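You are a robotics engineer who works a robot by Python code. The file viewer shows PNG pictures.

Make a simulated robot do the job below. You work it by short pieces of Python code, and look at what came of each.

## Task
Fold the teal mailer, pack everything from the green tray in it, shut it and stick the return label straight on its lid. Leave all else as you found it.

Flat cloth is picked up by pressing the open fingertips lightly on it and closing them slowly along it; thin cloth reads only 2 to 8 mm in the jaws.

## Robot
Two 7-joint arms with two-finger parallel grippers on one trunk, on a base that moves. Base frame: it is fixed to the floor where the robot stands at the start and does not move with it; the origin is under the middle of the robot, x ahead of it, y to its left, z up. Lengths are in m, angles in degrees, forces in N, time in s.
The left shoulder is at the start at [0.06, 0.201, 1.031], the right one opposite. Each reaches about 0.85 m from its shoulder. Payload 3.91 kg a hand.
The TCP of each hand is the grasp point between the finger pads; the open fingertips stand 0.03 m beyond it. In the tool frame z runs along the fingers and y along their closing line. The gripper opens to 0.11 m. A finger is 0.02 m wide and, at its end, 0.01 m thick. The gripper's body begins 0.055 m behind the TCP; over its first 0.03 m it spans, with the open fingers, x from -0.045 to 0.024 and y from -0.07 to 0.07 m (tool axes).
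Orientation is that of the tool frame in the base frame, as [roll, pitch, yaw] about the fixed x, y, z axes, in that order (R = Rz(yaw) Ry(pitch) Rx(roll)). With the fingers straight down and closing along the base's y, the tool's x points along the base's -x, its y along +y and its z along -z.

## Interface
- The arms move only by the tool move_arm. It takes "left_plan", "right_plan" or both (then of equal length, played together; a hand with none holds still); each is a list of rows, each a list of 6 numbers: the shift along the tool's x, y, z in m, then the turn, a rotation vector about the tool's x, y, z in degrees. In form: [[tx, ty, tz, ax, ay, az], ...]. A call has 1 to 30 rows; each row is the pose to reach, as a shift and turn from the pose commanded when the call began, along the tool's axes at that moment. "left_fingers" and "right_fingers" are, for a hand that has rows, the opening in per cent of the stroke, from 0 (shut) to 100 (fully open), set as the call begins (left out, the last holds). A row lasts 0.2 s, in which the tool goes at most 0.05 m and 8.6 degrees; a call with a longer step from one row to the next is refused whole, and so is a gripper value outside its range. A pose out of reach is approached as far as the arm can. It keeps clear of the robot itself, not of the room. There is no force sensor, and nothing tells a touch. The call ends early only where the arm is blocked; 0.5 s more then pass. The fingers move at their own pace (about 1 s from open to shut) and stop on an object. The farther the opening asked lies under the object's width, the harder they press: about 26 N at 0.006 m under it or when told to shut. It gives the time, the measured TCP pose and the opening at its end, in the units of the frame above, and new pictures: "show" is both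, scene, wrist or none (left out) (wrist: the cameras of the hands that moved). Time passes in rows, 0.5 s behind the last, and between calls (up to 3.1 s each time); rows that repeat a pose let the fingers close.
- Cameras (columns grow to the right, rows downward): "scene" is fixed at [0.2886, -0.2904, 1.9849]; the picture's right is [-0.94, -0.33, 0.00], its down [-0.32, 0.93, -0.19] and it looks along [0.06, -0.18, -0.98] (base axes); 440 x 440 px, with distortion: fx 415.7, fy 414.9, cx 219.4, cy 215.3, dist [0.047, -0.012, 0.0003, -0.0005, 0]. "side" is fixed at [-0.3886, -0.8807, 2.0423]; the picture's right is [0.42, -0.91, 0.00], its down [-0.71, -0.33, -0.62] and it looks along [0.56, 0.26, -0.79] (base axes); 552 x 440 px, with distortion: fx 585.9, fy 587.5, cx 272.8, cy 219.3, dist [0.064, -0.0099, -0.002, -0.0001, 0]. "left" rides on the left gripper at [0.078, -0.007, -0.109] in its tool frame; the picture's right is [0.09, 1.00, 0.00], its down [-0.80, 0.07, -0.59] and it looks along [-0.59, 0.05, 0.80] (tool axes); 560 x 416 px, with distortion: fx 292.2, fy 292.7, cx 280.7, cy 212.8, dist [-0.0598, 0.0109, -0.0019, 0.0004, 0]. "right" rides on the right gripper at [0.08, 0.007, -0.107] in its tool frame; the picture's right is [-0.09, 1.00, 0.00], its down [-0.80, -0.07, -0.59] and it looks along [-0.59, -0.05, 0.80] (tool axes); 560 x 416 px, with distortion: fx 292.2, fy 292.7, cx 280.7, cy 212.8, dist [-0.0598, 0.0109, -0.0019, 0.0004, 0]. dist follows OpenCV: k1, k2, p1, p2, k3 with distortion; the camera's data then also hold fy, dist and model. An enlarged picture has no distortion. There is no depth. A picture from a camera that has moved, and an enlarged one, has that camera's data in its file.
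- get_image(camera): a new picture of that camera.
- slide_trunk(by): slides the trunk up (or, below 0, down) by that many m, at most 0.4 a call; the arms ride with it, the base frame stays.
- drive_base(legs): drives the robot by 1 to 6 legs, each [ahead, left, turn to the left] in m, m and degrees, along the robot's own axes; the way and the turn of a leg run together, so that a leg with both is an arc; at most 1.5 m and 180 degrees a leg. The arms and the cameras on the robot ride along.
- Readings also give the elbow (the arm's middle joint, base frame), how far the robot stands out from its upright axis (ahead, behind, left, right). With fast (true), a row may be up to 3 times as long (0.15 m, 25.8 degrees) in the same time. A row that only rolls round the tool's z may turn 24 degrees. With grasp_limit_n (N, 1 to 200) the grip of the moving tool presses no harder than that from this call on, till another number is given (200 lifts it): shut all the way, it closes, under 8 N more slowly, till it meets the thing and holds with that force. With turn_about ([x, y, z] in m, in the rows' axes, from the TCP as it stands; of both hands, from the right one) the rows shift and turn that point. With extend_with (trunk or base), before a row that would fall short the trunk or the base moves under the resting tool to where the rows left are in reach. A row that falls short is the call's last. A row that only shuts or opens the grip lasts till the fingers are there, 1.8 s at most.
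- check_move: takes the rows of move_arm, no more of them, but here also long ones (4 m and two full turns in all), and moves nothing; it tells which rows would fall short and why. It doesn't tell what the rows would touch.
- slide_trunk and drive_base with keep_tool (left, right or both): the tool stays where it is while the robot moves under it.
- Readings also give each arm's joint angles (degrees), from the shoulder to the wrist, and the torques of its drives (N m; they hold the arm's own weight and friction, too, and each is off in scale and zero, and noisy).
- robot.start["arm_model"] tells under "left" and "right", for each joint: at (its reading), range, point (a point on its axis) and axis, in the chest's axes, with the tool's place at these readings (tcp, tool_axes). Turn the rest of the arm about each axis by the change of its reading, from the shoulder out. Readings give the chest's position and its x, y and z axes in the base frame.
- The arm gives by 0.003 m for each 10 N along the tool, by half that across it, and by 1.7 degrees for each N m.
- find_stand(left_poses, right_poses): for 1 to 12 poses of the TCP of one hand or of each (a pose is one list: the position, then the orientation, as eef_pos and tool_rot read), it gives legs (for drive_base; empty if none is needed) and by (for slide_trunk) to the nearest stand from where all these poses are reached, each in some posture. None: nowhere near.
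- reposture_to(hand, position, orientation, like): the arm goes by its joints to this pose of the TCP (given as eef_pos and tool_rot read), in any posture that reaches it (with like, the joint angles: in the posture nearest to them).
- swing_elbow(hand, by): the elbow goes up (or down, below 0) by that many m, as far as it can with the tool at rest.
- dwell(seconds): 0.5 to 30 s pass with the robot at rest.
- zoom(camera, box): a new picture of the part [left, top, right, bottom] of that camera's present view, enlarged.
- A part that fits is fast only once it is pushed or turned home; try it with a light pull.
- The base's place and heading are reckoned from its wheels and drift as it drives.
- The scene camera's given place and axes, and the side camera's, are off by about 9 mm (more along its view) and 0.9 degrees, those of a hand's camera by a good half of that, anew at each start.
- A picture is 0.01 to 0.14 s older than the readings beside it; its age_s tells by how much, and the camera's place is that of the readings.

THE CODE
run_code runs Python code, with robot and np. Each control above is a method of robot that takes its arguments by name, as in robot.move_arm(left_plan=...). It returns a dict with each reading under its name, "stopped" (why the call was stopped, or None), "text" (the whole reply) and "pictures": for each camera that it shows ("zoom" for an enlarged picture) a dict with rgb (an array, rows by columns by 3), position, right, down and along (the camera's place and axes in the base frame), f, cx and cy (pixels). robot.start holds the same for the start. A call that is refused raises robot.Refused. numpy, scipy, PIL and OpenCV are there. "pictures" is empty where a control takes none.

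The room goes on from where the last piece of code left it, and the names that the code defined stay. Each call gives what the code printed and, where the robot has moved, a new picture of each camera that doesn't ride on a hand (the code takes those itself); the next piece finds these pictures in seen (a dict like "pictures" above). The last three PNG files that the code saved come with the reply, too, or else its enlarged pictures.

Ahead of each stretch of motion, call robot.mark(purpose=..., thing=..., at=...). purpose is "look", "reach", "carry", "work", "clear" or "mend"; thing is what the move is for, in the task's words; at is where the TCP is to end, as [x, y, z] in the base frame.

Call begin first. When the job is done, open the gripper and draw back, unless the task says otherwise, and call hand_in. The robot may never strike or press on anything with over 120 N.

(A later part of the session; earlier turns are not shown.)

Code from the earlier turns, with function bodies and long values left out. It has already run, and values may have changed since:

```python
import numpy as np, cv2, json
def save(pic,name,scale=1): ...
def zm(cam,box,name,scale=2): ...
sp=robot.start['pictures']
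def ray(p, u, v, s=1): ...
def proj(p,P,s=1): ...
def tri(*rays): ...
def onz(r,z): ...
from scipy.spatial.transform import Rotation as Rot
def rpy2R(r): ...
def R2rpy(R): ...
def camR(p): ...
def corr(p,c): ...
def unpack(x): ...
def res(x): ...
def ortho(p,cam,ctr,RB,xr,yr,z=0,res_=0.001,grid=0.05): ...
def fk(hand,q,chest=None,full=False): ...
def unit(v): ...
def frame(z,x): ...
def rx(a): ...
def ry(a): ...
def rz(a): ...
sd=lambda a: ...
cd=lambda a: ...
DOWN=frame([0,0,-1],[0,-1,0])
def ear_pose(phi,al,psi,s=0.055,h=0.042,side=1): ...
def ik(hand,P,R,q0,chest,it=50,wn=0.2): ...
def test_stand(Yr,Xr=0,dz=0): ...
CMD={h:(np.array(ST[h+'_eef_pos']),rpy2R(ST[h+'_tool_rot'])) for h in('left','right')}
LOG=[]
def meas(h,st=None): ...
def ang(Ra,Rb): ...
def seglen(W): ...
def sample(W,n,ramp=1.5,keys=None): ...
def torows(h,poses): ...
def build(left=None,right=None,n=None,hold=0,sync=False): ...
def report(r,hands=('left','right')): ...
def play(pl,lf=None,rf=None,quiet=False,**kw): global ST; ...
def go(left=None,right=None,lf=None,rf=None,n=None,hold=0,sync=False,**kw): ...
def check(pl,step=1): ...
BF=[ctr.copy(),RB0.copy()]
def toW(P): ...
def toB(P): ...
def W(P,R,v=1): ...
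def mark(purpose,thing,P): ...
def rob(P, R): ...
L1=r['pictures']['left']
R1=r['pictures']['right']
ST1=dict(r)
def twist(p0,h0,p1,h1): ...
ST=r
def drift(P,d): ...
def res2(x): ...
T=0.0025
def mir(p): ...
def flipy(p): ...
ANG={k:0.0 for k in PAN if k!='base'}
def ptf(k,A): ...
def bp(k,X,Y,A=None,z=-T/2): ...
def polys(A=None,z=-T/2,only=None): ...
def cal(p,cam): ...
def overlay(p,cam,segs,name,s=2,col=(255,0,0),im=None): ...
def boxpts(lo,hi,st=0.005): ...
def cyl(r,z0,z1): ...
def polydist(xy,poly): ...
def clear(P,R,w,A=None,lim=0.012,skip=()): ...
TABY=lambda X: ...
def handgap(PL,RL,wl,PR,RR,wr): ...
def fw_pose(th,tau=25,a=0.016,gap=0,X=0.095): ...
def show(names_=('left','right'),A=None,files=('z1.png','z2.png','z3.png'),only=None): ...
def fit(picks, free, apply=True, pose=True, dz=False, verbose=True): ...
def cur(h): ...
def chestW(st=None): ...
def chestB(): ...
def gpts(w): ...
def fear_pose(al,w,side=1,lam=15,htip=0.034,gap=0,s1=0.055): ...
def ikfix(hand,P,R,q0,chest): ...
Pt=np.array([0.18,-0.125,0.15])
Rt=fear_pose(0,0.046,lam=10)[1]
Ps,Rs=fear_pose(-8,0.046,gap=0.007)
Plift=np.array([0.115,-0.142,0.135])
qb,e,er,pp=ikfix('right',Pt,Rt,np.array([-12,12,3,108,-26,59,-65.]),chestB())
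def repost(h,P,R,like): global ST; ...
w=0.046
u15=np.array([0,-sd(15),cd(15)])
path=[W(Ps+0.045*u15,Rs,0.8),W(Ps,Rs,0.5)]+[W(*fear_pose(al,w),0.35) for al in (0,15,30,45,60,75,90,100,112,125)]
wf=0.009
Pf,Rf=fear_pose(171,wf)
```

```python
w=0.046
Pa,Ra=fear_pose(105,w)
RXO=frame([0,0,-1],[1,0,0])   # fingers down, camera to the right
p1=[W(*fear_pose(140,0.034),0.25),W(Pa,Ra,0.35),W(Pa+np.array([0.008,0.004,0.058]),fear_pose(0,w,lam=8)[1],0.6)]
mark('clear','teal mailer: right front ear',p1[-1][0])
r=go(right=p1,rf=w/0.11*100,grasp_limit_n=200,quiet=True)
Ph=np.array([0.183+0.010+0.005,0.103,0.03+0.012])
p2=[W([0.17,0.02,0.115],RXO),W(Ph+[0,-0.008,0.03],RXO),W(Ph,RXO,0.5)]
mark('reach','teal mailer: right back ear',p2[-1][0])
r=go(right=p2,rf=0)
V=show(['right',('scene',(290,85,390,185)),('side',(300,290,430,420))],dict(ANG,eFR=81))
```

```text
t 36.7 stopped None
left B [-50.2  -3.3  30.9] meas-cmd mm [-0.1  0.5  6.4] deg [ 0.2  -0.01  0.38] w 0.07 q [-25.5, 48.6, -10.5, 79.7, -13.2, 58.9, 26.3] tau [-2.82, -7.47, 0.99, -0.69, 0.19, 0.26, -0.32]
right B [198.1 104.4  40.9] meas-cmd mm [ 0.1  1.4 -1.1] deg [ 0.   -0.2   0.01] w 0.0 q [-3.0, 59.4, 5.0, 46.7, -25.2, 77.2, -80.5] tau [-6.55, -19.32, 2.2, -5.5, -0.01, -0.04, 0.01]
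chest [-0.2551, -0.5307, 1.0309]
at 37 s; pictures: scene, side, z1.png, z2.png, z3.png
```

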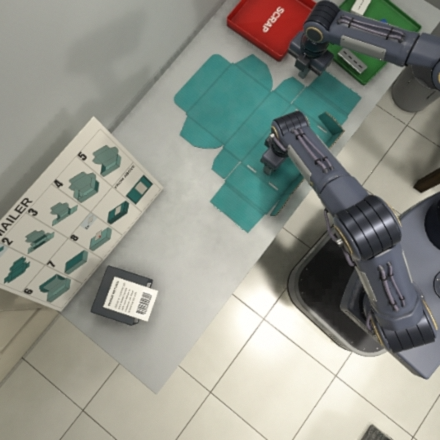

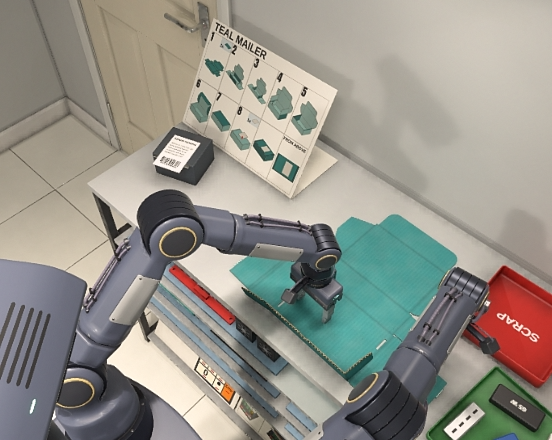

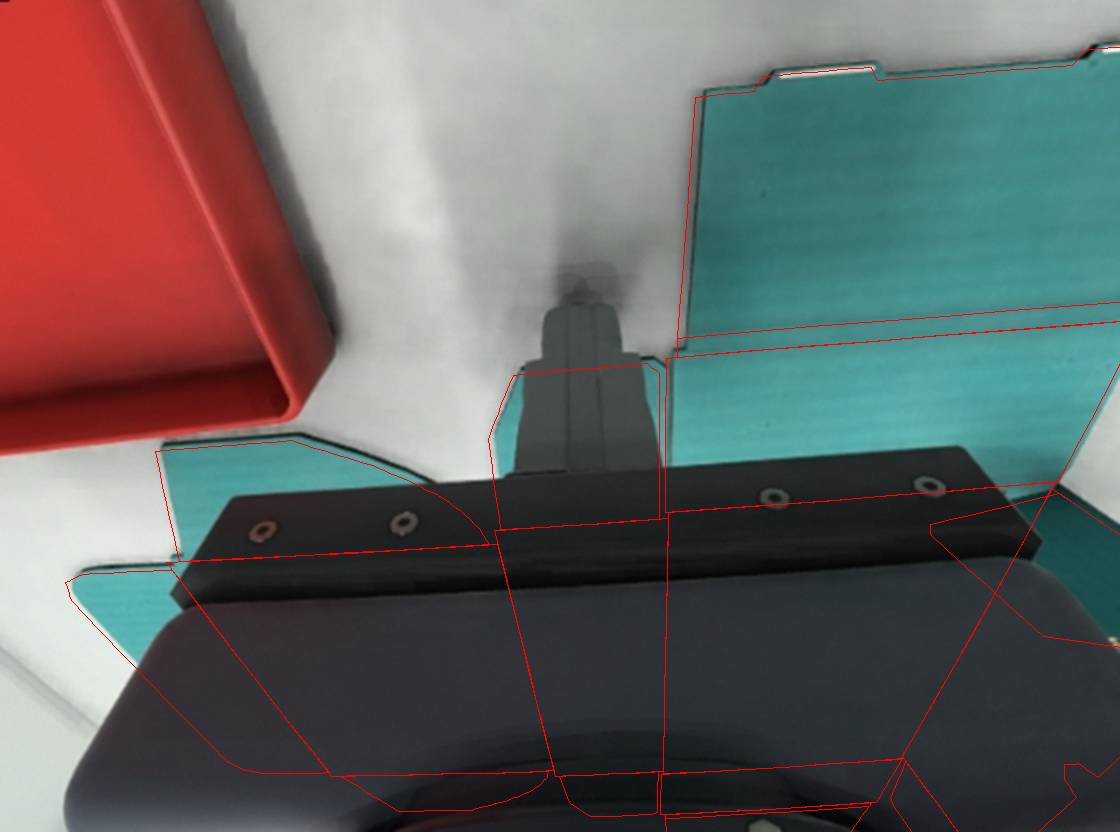

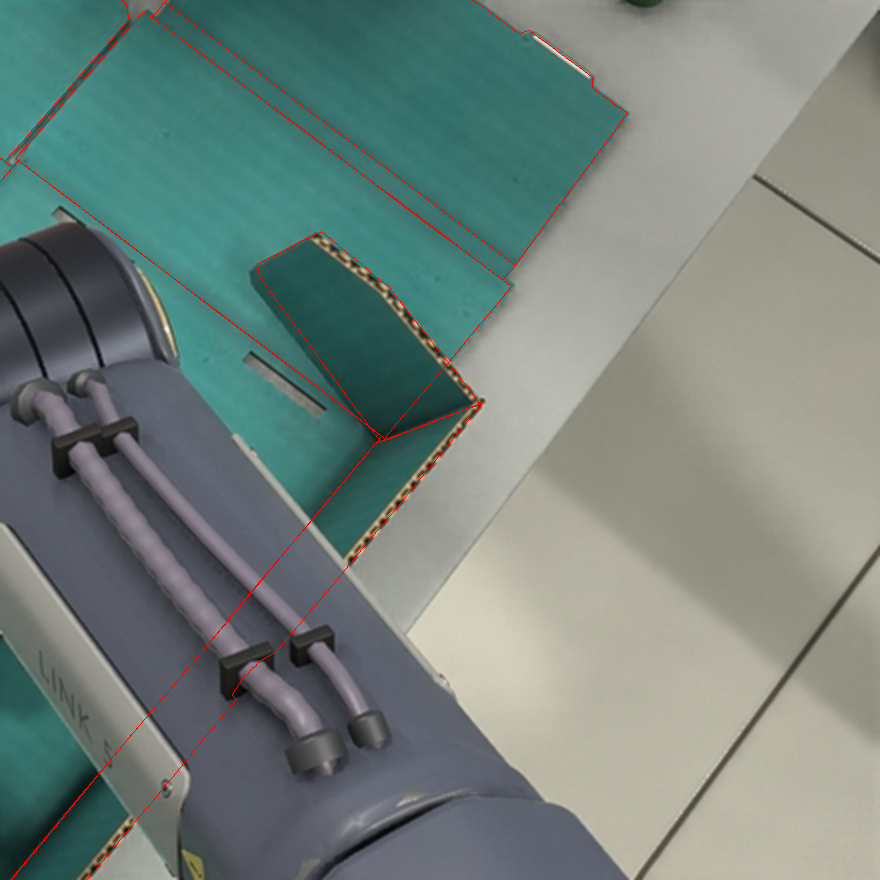

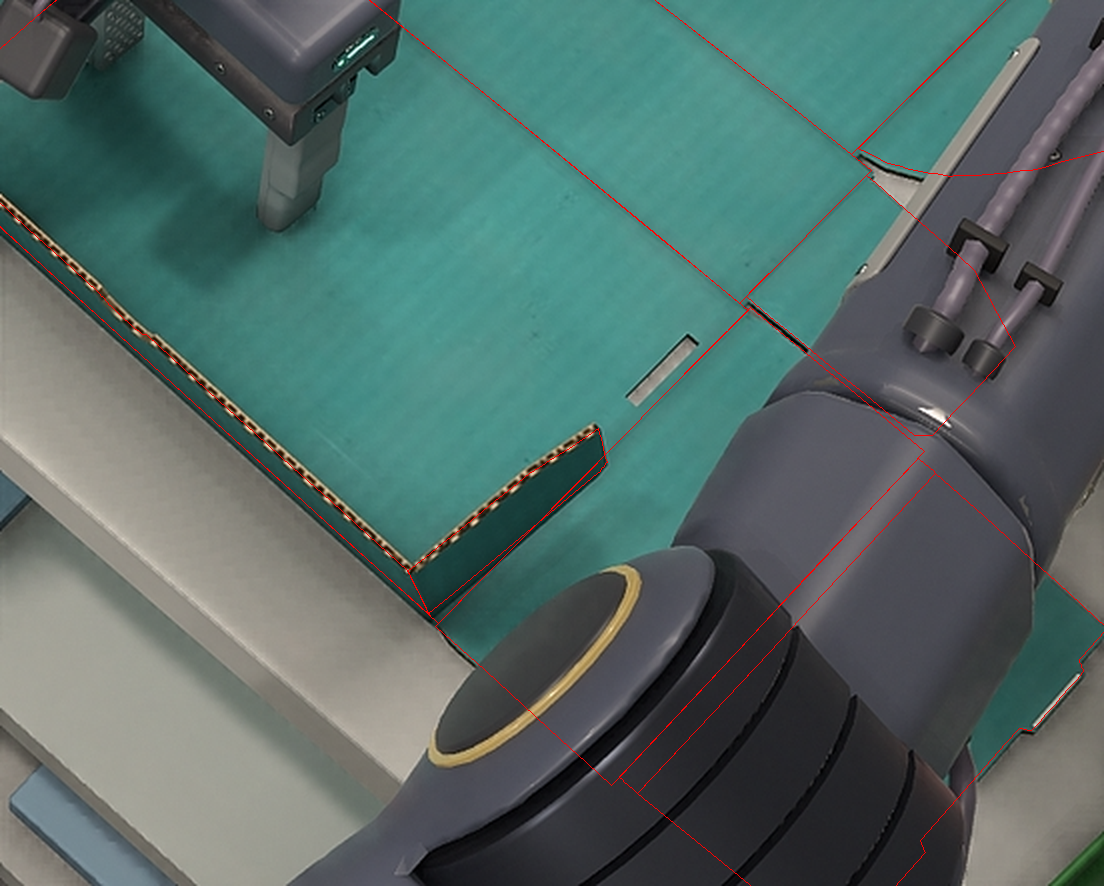

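```python
ANG['eFR']=82
def oncmd(p,h):
    # the same picture, with the camera riding on the commanded pose instead of the noisy reading
    Pm,Rm=meas(h); Pc,Rc=CMD[h]; D=Rc@Rm.T; q=dict(p)
    q['position']=Pc+D@(np.array(p['position'])-Pm)
    for k in('right','down','along'): q[k]=D@np.array(p[k])
    return q
def hz(h,box,name,A=None,only=None,z=0,cmd=True,draw=True):
    p=robot.zoom(camera=h,box=list(box))['pictures']['zoom']
    if cmd and h in CMD: p=oncmd(p,h)
    overlay(p,h,polys(A,z=z,only=only) if draw else [],name); return p
H1=hz('right',[230,120,390,240],'z1.png',draw=False)
H2=hz('right',[320,10,560,190],'z2.png',draw=False)
H3=hz('right',[20,190,180,310],'z3.png',draw=False)
```

```text
at 37 s; pictures: z1.png, z2.png, z3.png
```

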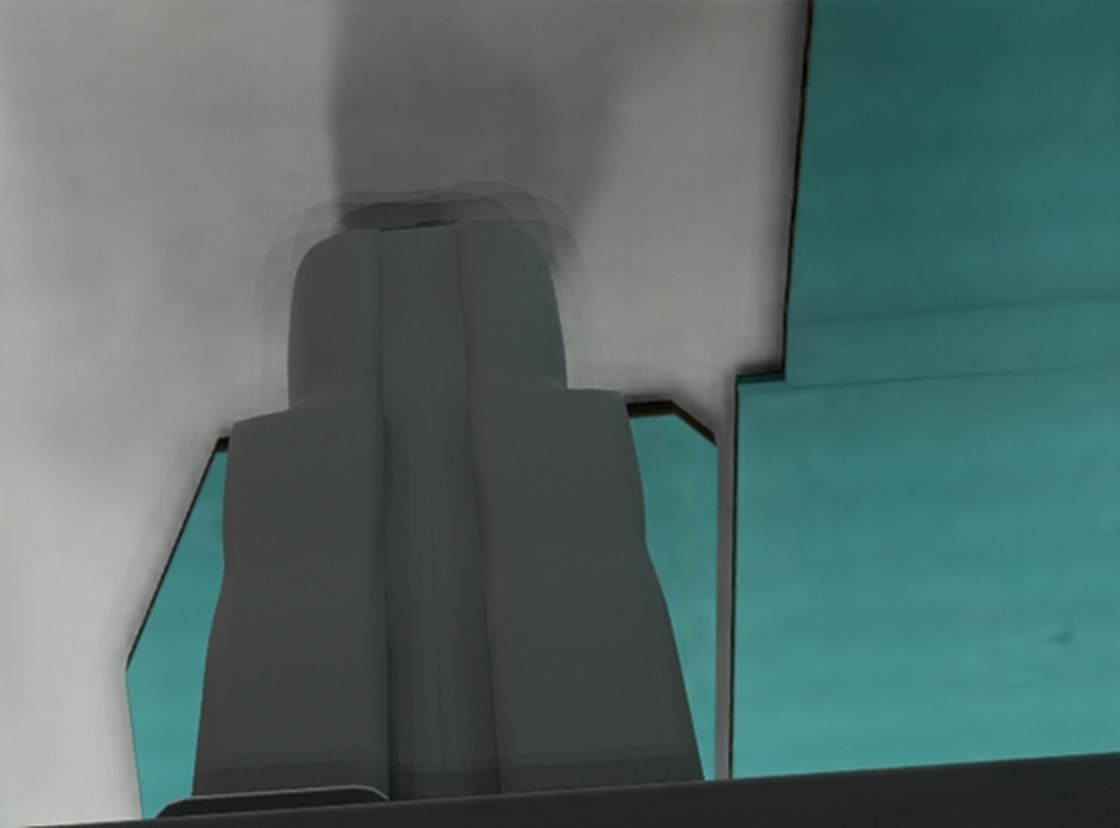

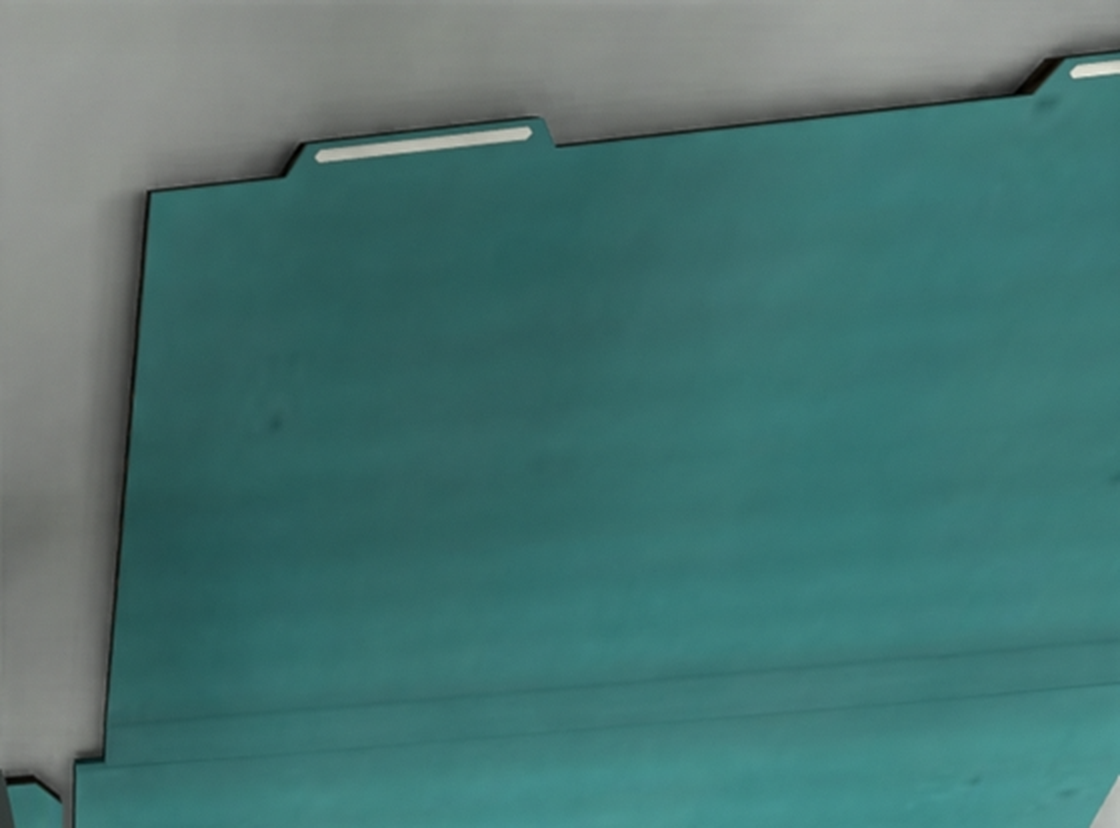

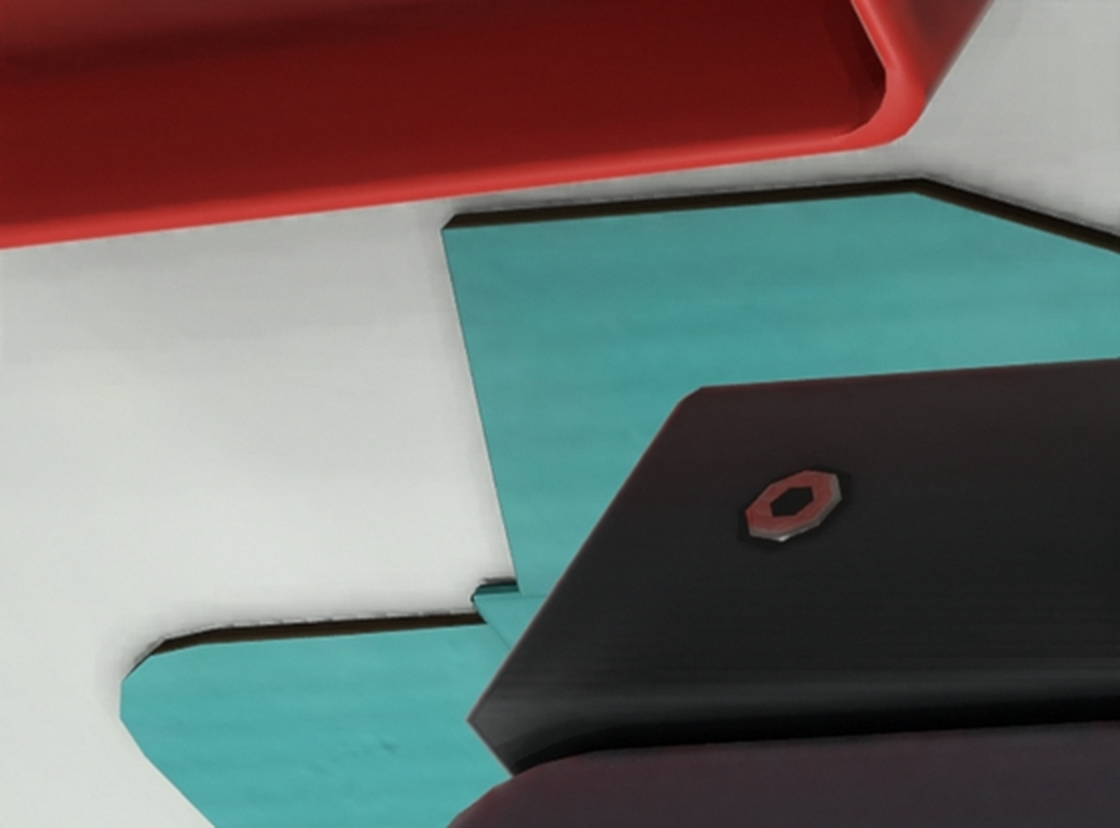

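```python
pk=[('right',H1,217,453,'eBR',183,124.5,0),('right',H1,670,415,'eBR',183,81.5,0),('right',H1,716,447,'eBR',179,77.5,0),('right',H1,738,388,'oR',185.3,75.5,0),('right',H1,127,672,'eBR',158,137,0),
    ('right',H2,151,193,'iR',257.4,68.3,0),('right',H2,556,147,'iR',257.4,24,0),('right',H2,1028,96,'iR',257.4,-24,0),('right',H2,285,179,'iR',257.4,54,0),
    ('right',H3,443,231,'dR',164,260,0),('right',H3,916,194,'dR',164,207,0)]
BFg=[BF[0].copy(),BF[1].copy()]
s=fit(pk,[],apply=False,dz=True)
for k,p,u,v in(('ear',H1,217,453),('ear',H1,670,415)):
    print(k,toB(onz(ray(cal(p,'right'),u,v,2),BF[0][2]+s.x[3])))
```

```text
shift mm [ 0.8 -3.9 -0.5] yaw 0.01 {} res mm [0.2 0.5 0.2 0.3 0.2 0.1 0.5 0.5 0.4 0.1 0.6]
ear [ 0.1837  0.1205 -0.0005]
ear [ 0.1837  0.0781 -0.0005]
at 37 s; pictures: none, as the robot has not moved
```

```python
def flick_path(Hx,Hz,L,Y,side,R,ths,inter=0.003,hw=0.0098,pre=0.003):
    # closed fingers, x face toward the edge; hinge at (Hx,Hz), edge at L from it
    s=side; out=[W([s*(Hx+L+hw+pre),Y,Hz-T/2+0.03-0.0012],R,0.18),W([s*(Hx+L+hw-inter),Y,Hz-T/2+0.03-0.0006],R,0.08)]
    for th in ths:
        r_=L-inter
        out.append(W([s*(Hx+r_*cd(th)+T/2*sd(th)+hw),Y,Hz+r_*sd(th)-T/2*cd(th)+0.03],R,0.1 if th<8 else 0.2))
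    return out
fp=flick_path(0.1138,-0.00175,0.07,0.092,1,RXO,(4,10,17,24,30))
mark('work','teal mailer: right back ear',fp[-1][0])
pl=build(right=fp); print(len(pl['right']))
r=play(pl)
V=show(['right',('right',(230,120,390,240)),('scene',(255,50,345,140))],False)
```

```text
11
t 39.3 stopped None
left B [-50.2  -3.4  30.9] meas-cmd mm [-0.2  0.4  6.4] deg [ 0.2  -0.01  0.38] w 0.07 q [-25.5, 48.6, -10.5, 79.7, -13.2, 58.9, 26.3] tau [-2.86, -7.34, 0.92, -0.52, 0.16, 0.2, -0.31]
right B [182.8  91.8  59.5] meas-cmd mm [ 0.6 -0.2 -1.2] deg [ 0.   -0.2   0.01] w 0.0 q [-5.0, 56.5, 5.2, 50.2, -25.0, 77.5, -78.3] tau [-6.92, -18.96, 2.36, -5.35, -0.02, -0.04, 0.06]
chest [-0.2551, -0.5306, 1.0309]
at 39 s; pictures: scene, side, z1.png, z2.png, z3.png
```

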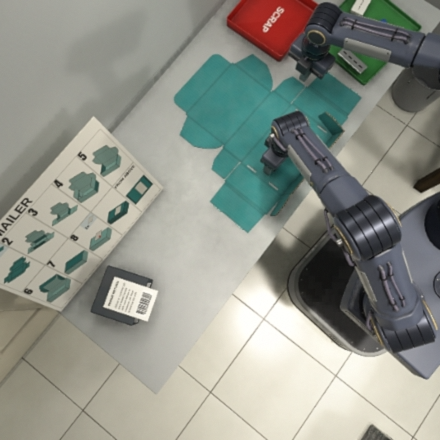

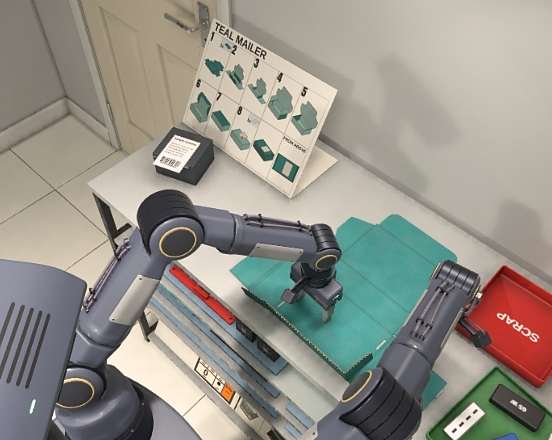

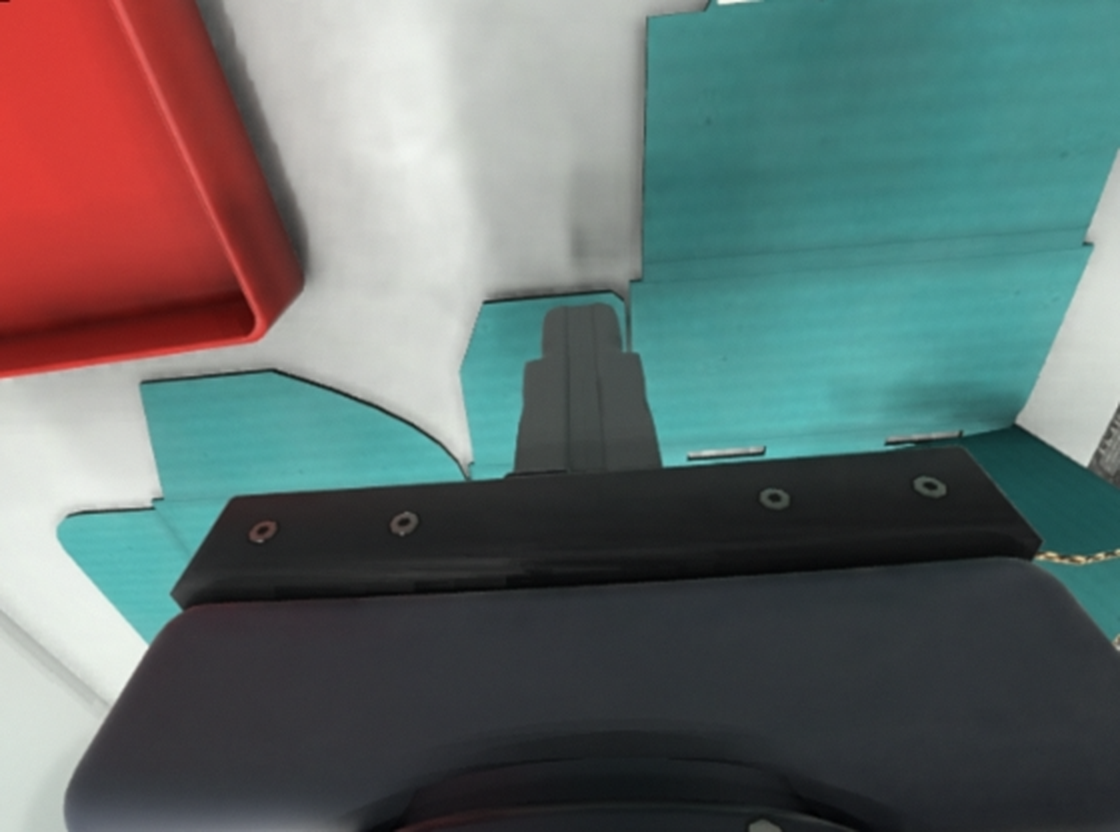

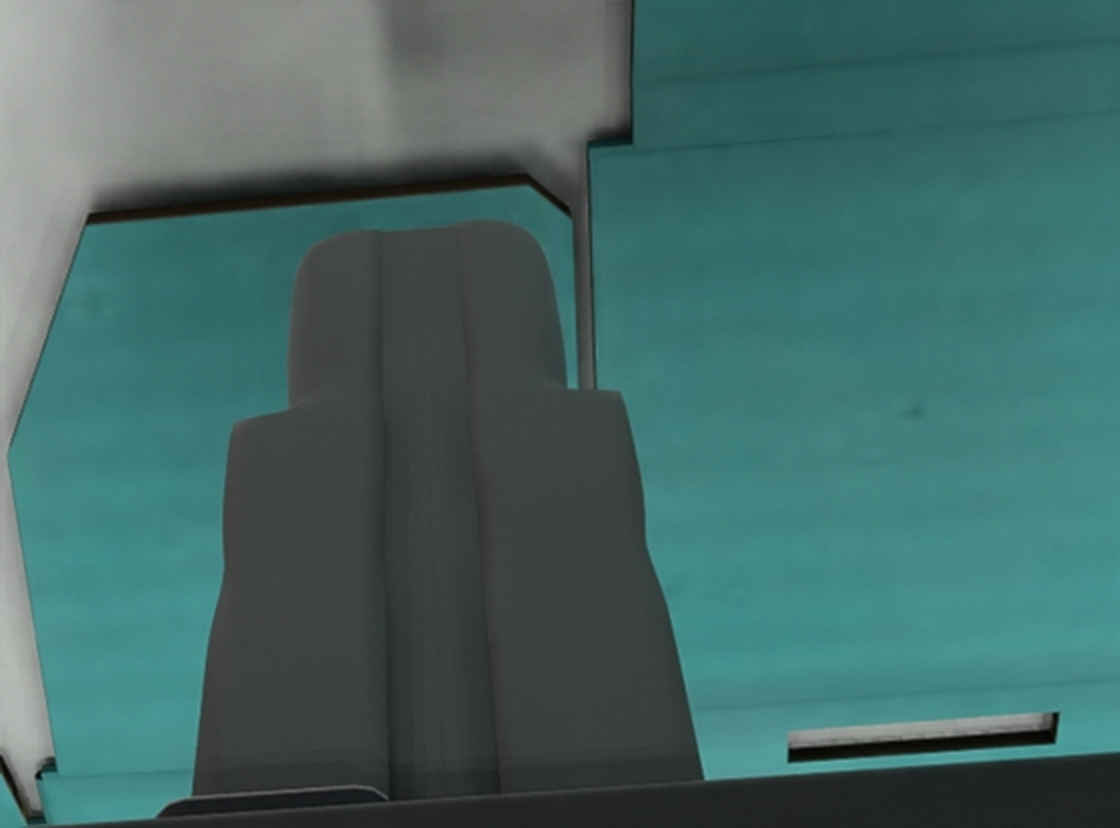

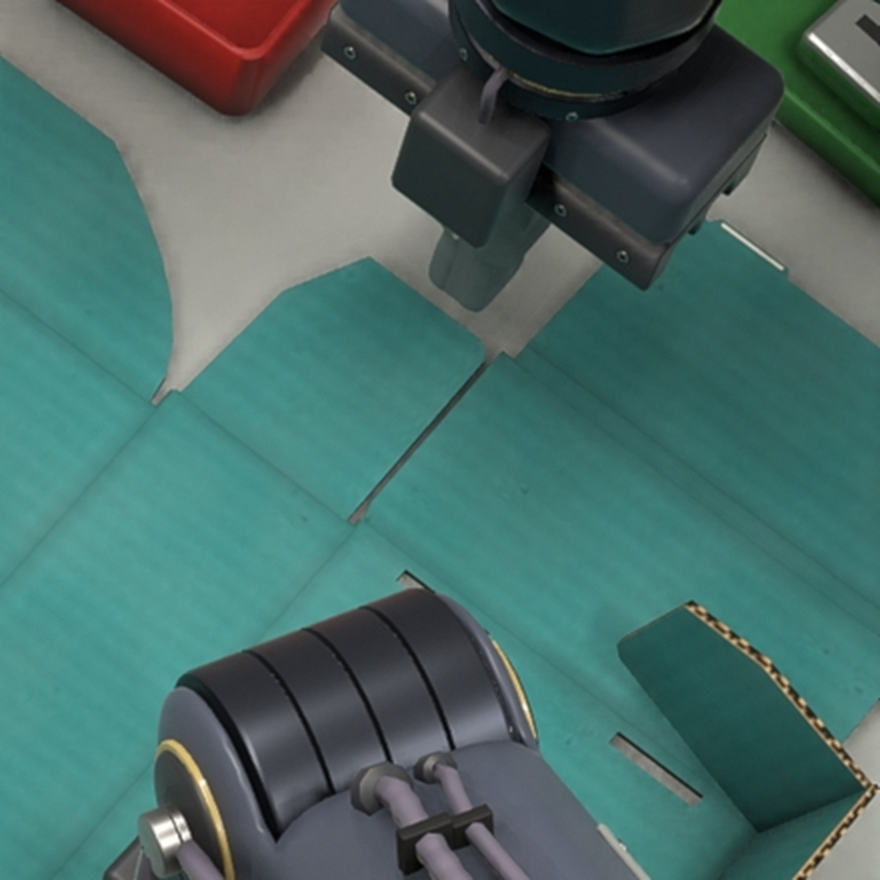

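```python
p=oncmd(V['z2.png'],'right'); c=V['z3.png']; p0=oncmd(V['z1.png'],'right')
pk=[('right',p,88,225,'eBR',183,124.5,0),('right',p,527,186,'eBR',183,81.5,0),('right',p,571,218,'eBR',179,77.5,0),('right',p,590,149,'oR',185.3,75.5,0),('right',p,8,452,'eBR',158,137,0),('right',p,790,762,'base',107.7,55,0),('right',p,1055,743,'base',107.7,24,0),
    ('right',p0,648,17,'iR',257.4,68.3,0),('right',p0,141,383,'dR',164,260,0),('right',p0,1093,245,'oR',185.3,-75.5,0)]
fit(pk,['eBR'],apply=False,dz=True)
for P,R in pl['right']: print(np.round(1000*toB(P),1))
```

```text
shift mm [-0.1 -0.6 -0.3] yaw -0.03 {'eBR': np.float64(1.0)} res mm [0.2 0.3 0.2 0.1 0.4 0.8 0.5 0.3 0.6 0.3]
[197.8 101.6  40. ]
[197.3  97.8  34.4]
[196.8  93.7  28.3]
[194.7  92.   26. ]
[191.4  92.   26.3]
[190.6  92.   29.5]
[190.1  92.   35.4]
[188.7  92.   43.5]
[186.4  92.   51.3]
[183.4  92.   58.2]
[182.2  92.   60.7]
at 39 s; pictures: none, as the robot has not moved
```

```python
mark('mend','teal mailer: right back ear',toW([0.19,0.095,0.0255]))
r=go(right=[W([0.196,0.095,0.045],RXO,0.4),W([0.1962,0.095,0.0248],RXO,0.22)],hold=1)
Z1=hz('right',[230,120,390,240],'z1.png',draw=False)
r=go(right=[W([0.1900,0.095,0.0254],RXO,0.07)],hold=1)
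Z2=hz('right',[230,120,390,240],'z2.png',draw=False)
Z3=hz('scene',[285,68,325,108],'z3.png',draw=False)
```

```text
t 40.5 stopped None
left B [-50.2  -3.4  30.9] meas-cmd mm [-0.2  0.4  6.4] deg [ 0.2  -0.01  0.38] w 0.07 q [-25.5, 48.7, -10.5, 79.7, -13.2, 58.8, 26.3] tau [-2.84, -6.99, 1.06, -0.64, 0.28, 0.46, -0.36]
right B [196.   95.5  28.3] meas-cmd mm [-0.2  0.5  3.5] deg [ 0.1  -0.1   0.01] w 0.0 q [-2.8, 58.4, 4.8, 51.3, -25.3, 73.8, -79.3] tau [-4.99, -14.05, 2.05, -3.91, 0.09, -0.29, -0.01]
chest [-0.2554, -0.5303, 1.0318]
t 41.6 stopped None
left B [-50.2  -3.4  30.9] meas-cmd mm [-0.2  0.4  6.4] deg [ 0.2  -0.01  0.38] w 0.07 q [-25.4, 48.7, -10.4, 79.6, -13.2, 58.9, 26.2] tau [-3.06, -7.33, 1.37, -0.45, 0.33, 0.22, -0.34]
right B [192.7  95.2  29.5] meas-cmd mm [2.7 0.2 4.1] deg [ 0.1  -0.7  -0.09] w 0.0 q [-3.3, 58.6, 4.6, 51.1, -25.5, 74.0, -78.8] tau [-7.05, -13.42, 3.56, -3.22, 0.92, -0.64, -0.01]
chest [-0.2556, -0.5306, 1.0316]
at 42 s; pictures: scene, side, z1.png, z2.png, z3.png
```

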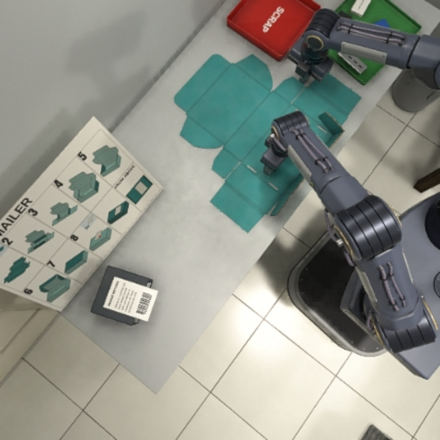

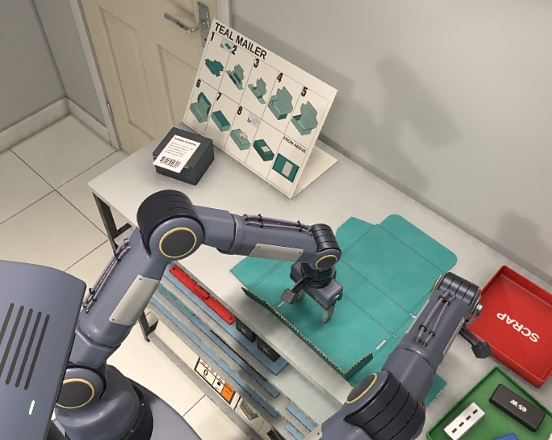

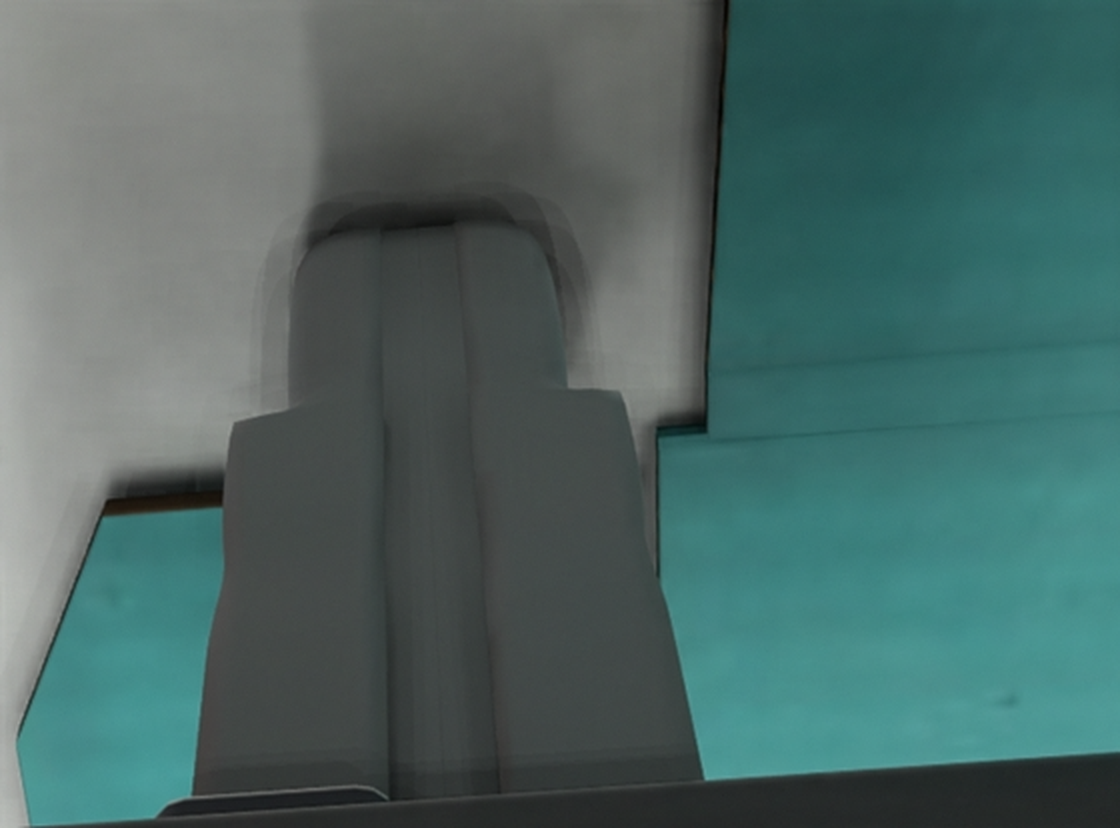

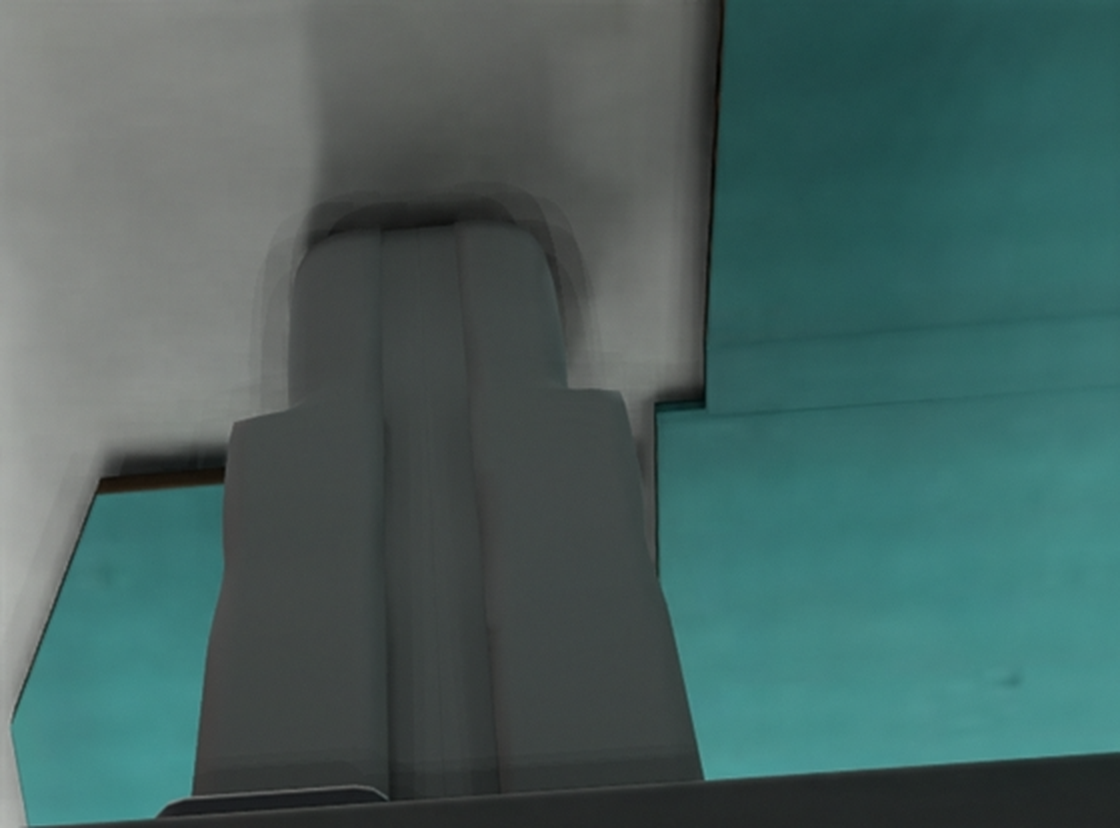

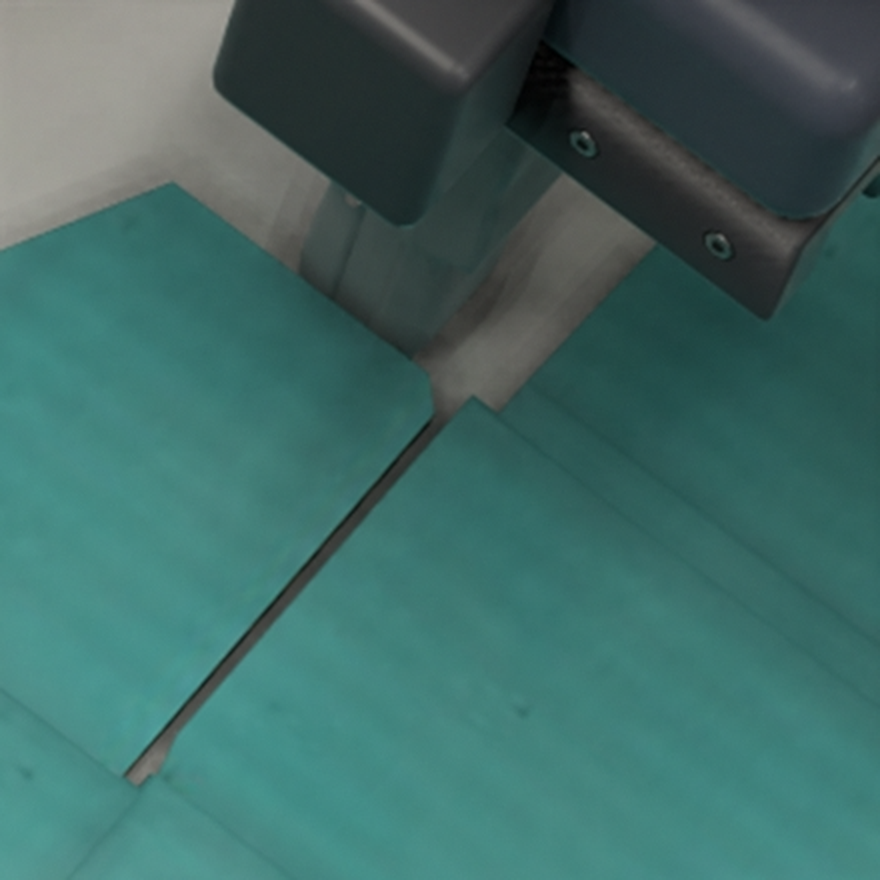

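```python
def toolpt(p,h,u,v,zt):
    # p was re-posed on the command: give the point in the tool frame, on the plane z=zt
    o,d=ray(cal(p,h),u,v,2); Pc,Rc=CMD[h] if 'cmd' not in p else p['cmd']; o=Rc.T@(o-Pc); d=Rc.T@d
    return o+d*(zt-o[2])/d[2]
for zt in(0.027,0.028):
    print(zt,'ear top',toolpt(Z2,'right',97,494,zt-0.0009)*1000,'outer corner',toolpt(Z2,'right',656,413,zt)*1000)
print('tip',toolpt(Z2,'right',420,227,0.0305)*1000)
```

```text
0.027 ear top [ -6.9093 -27.1215  26.1   ] outer corner [-4.1999 20.1161 27.    ]
0.028 ear top [ -7.5269 -27.3402  27.1   ] outer corner [-4.7948 20.2275 28.    ]
tip [12.664   1.9854 30.5   ]
at 42 s; pictures: none, as the robot has not moved
```

```python
MOUNT={}
for h,prs in(('left',[(sp['left'],robot.start),(L1,ST1)]),('right',[(sp['right'],robot.start),(R1,ST1)])):
    o=[]
    for p,st in prs:
        P,R=meas(h,st); o.append((R.T@(np.array(p['position'])-P),R.T@camR(p))); print(h,o[-1][0],o[-1][1].T.round(4).tolist())
    MOUNT[h]=(np.mean([a for a,b in o],0),Rot.from_matrix([b for a,b in o]).mean().as_matrix())
def onpose(p,h,P,R):
    q=dict(p); q['position']=P+R@MOUNT[h][0]; M=R@MOUNT[h][1]; q['right'],q['down'],q['along']=M.T; q['cmd']=(P,R); return q
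def oncmd(p,h): return onpose(p,h,*CMD[h])
Z2b=oncmd(Z2,'right'); print((Z2b['position']-Z2['position'])*1000)
for zt in(0.027,0.028):
    print(zt,'ear top',toolpt(Z2b,'right',97,494,zt-0.0009)*1000,'outer corner',toolpt(Z2b,'right',656,413,zt)*1000)
print('tip',toolpt(Z2b,'right',420,227,0.0305)*1000)
```

```text
left [ 0.0778 -0.0063 -0.1086] [[0.0872, 0.9962, 0.0011], [-0.8011, 0.0708, -0.5943], [-0.5922, 0.051, 0.8042]]
left [ 0.0766 -0.0063 -0.1088] [[0.0885, 0.9961, -0.0003], [-0.8011, 0.071, -0.5943], [-0.592, 0.0529, 0.8042]]
right [ 0.0786  0.0067 -0.1078] [[-0.0867, 0.9962, 0.0014], [-0.8022, -0.0689, -0.5931], [-0.5907, -0.0525, 0.8051]]
right [ 0.0792  0.0061 -0.1094] [[-0.0887, 0.9961, 0.0006], [-0.7993, -0.0709, -0.5967], [-0.5943, -0.0534, 0.8024]]
[2.2638 1.896  2.5671]
0.027 ear top [-10.6209 -29.4302  26.1   ] outer corner [-7.7047 18.5832 27.    ]
0.028 ear top [-11.2352 -29.6511  27.1   ] outer corner [-8.2953 18.6919 28.    ]
tip [ 9.387   0.1315 30.5   ]
at 42 s; pictures: none, as the robot has not moved
```

```python
r=go(right=[W([0.1875,0.095,0.0268],RXO,0.06)],hold=1)
def lift_path(Hx,Hz,L,Y,side,R,ths,inter,hw=0.0098):
    return [W([side*(Hx+(L-inter)*cd(th)+T/2*sd(th)+hw),Y,Hz+(L-inter)*sd(th)-T/2*cd(th)+0.03],R,0.07 if th<6 else 0.18) for th in ths]
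fp=lift_path(0.1127,-0.00075,0.07,0.095,1,RXO,(4,10,17,24,30),0.005)
mark('work','teal mailer: right back ear',fp[-1][0])
r=go(right=fp)
Z2=hz('right',[180,100,420,280],'z1.png',draw=False)
Z3=hz('scene',[270,55,330,115],'z2.png',draw=False)
```

```text
t 42.5 stopped None
left B [-50.2  -3.4  30.9] meas-cmd mm [-0.2  0.4  6.4] deg [ 0.1  -0.    0.38] w 0.07 q [-25.4, 48.6, -10.4, 79.7, -13.2, 58.9, 26.2] tau [-3.35, -7.75, 1.33, -0.37, 0.37, 0.06, -0.32]
right B [192.6  95.8  29.5] meas-cmd mm [5.1 0.8 2.7] deg [-0.   -0.6  -0.29] w 0.0 q [-3.5, 58.7, 4.5, 51.1, -25.6, 74.1, -78.5] tau [-10.14, -14.83, 4.87, -3.61, 1.5, -0.63, 0.07]
chest [-0.2552, -0.5312, 1.0307]
t 44.4 stopped None
left B [-50.6  -3.3  30.3] meas-cmd mm [-0.5  0.5  5.8] deg [ 0.2  -0.01  0.58] w 0.07 q [-25.5, 48.6, -10.5, 79.7, -13.2, 58.9, 26.4] tau [-3.58, -7.32, 1.56, -0.82, 0.31, 0.05, -0.42]
right B [183.1  95.4  60.3] meas-cmd mm [ 3.7  0.4 -0.4] deg [-0.   -0.6  -0.19] w 0.0 q [-5.2, 57.3, 4.9, 48.7, -25.2, 78.3, -78.4] tau [-9.0, -17.01, 4.34, -4.88, 1.18, -0.27, 0.03]
chest [-0.2549, -0.531, 1.0307]
at 44 s; pictures: scene, side, z1.png, z2.png
```

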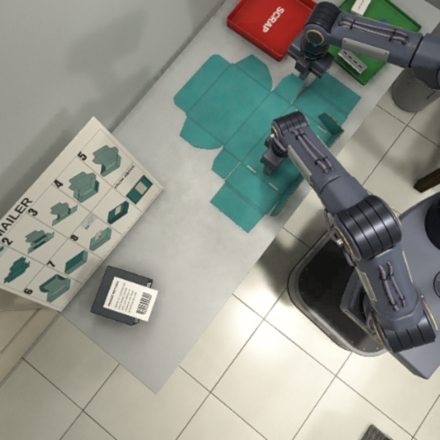

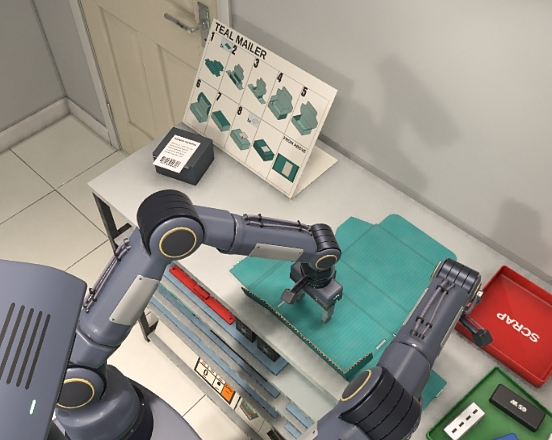

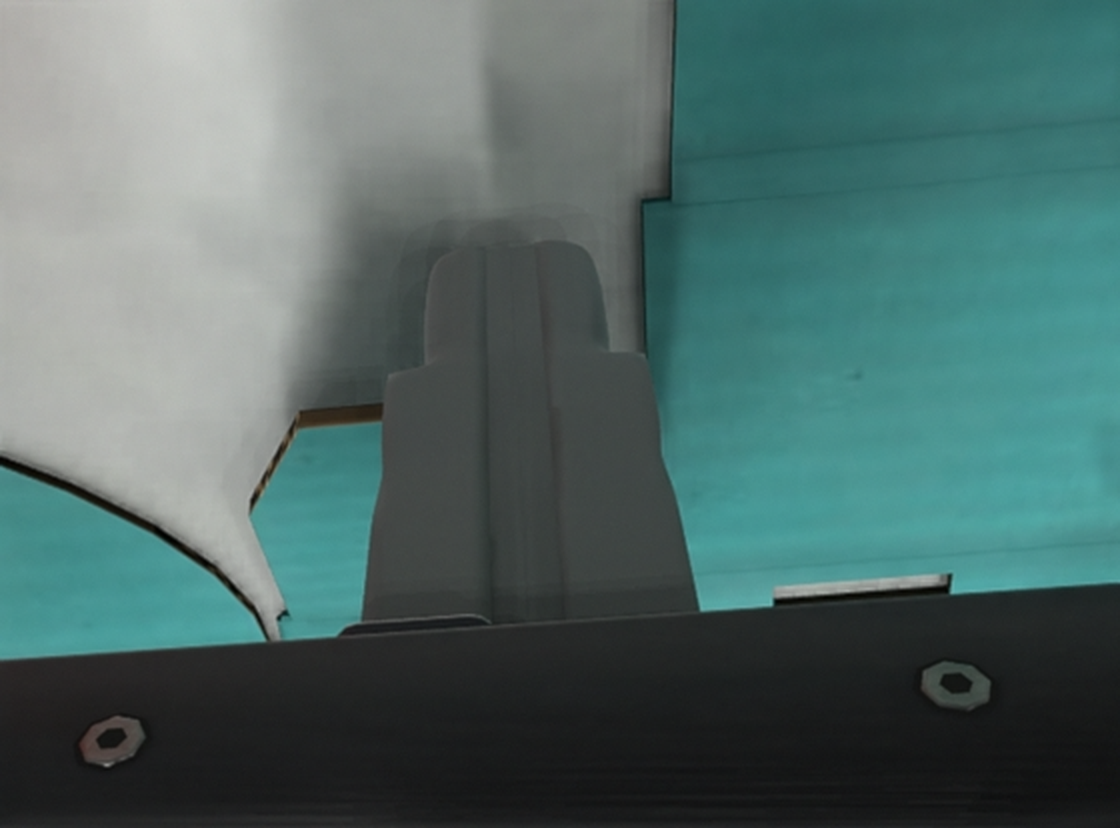

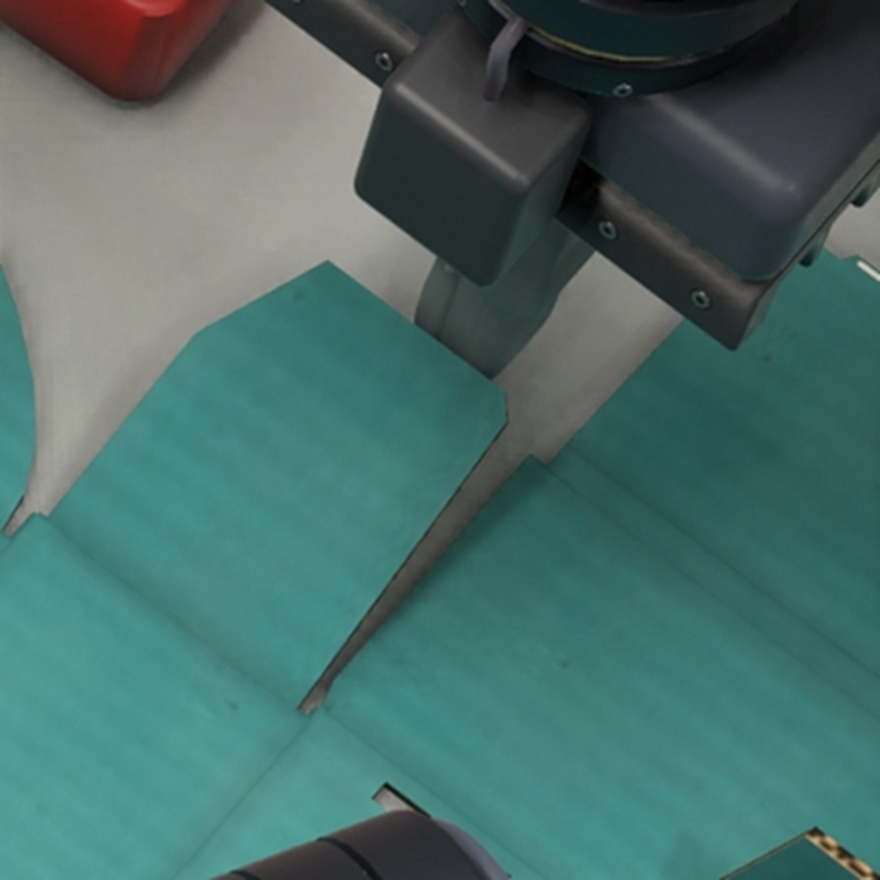

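```python
def arc_pt(Hx,Hz,r_,th,Y,side,hw=0.0098):
    return np.array([side*(Hx+r_*cd(th)+T/2*sd(th)+hw),Y,Hz+r_*sd(th)-T/2*cd(th)+0.03])
prof=[(40,0.065),(50,0.065),(60,0.065),(70,0.065),(80,0.065),(90,0.065),(100,0.0655),(110,0.0655),(120,0.0655),(130,0.0655),(140,0.065),(150,0.064),(158,0.063),(163,0.0625)]
fp=[W(arc_pt(0.1127,-0.00075,r_,th,0.097,1),RXO,0.3 if th<150 else 0.2) for th,r_ in prof]
PL,RL=cur('left'); print(handgap(PL+[0,0,0.006],RL,0.07,toB(fp[-1][0]),RXO,0))
mark('work','teal mailer: right back ear',fp[-1][0])
r=go(right=fp,hold=1)
Z2=hz('right',[140,60,460,300],'z1.png',dict(ANG,eBR=161),z=-T/2)
Z3=hz('scene',[255,55,335,135],'z2.png',dict(ANG,eBR=161),z=-T/2)
```

```text
20.6
t 47.9 stopped None
left B [-50.6  -3.3  30.3] meas-cmd mm [-0.5  0.5  5.8] deg [ 0.2  -0.01  0.58] w 0.07 q [-25.5, 48.6, -10.5, 79.7, -13.2, 58.9, 26.5] tau [-2.93, -7.44, 1.07, -0.62, 0.15, 0.13, -0.42]
right B [62.9 95.9 48.6] meas-cmd mm [-0.2 -1.1 -0.1] deg [ 0.   -0.2   0.01] w 0.0 q [-15.5, 65.1, 5.3, 43.0, -24.5, 79.6, -68.4] tau [-6.33, -19.2, 2.17, -5.85, -0.04, -0.05, -0.05]
chest [-0.2542, -0.5297, 1.0307]
at 48 s; pictures: scene, side, z1.png, z2.png
```

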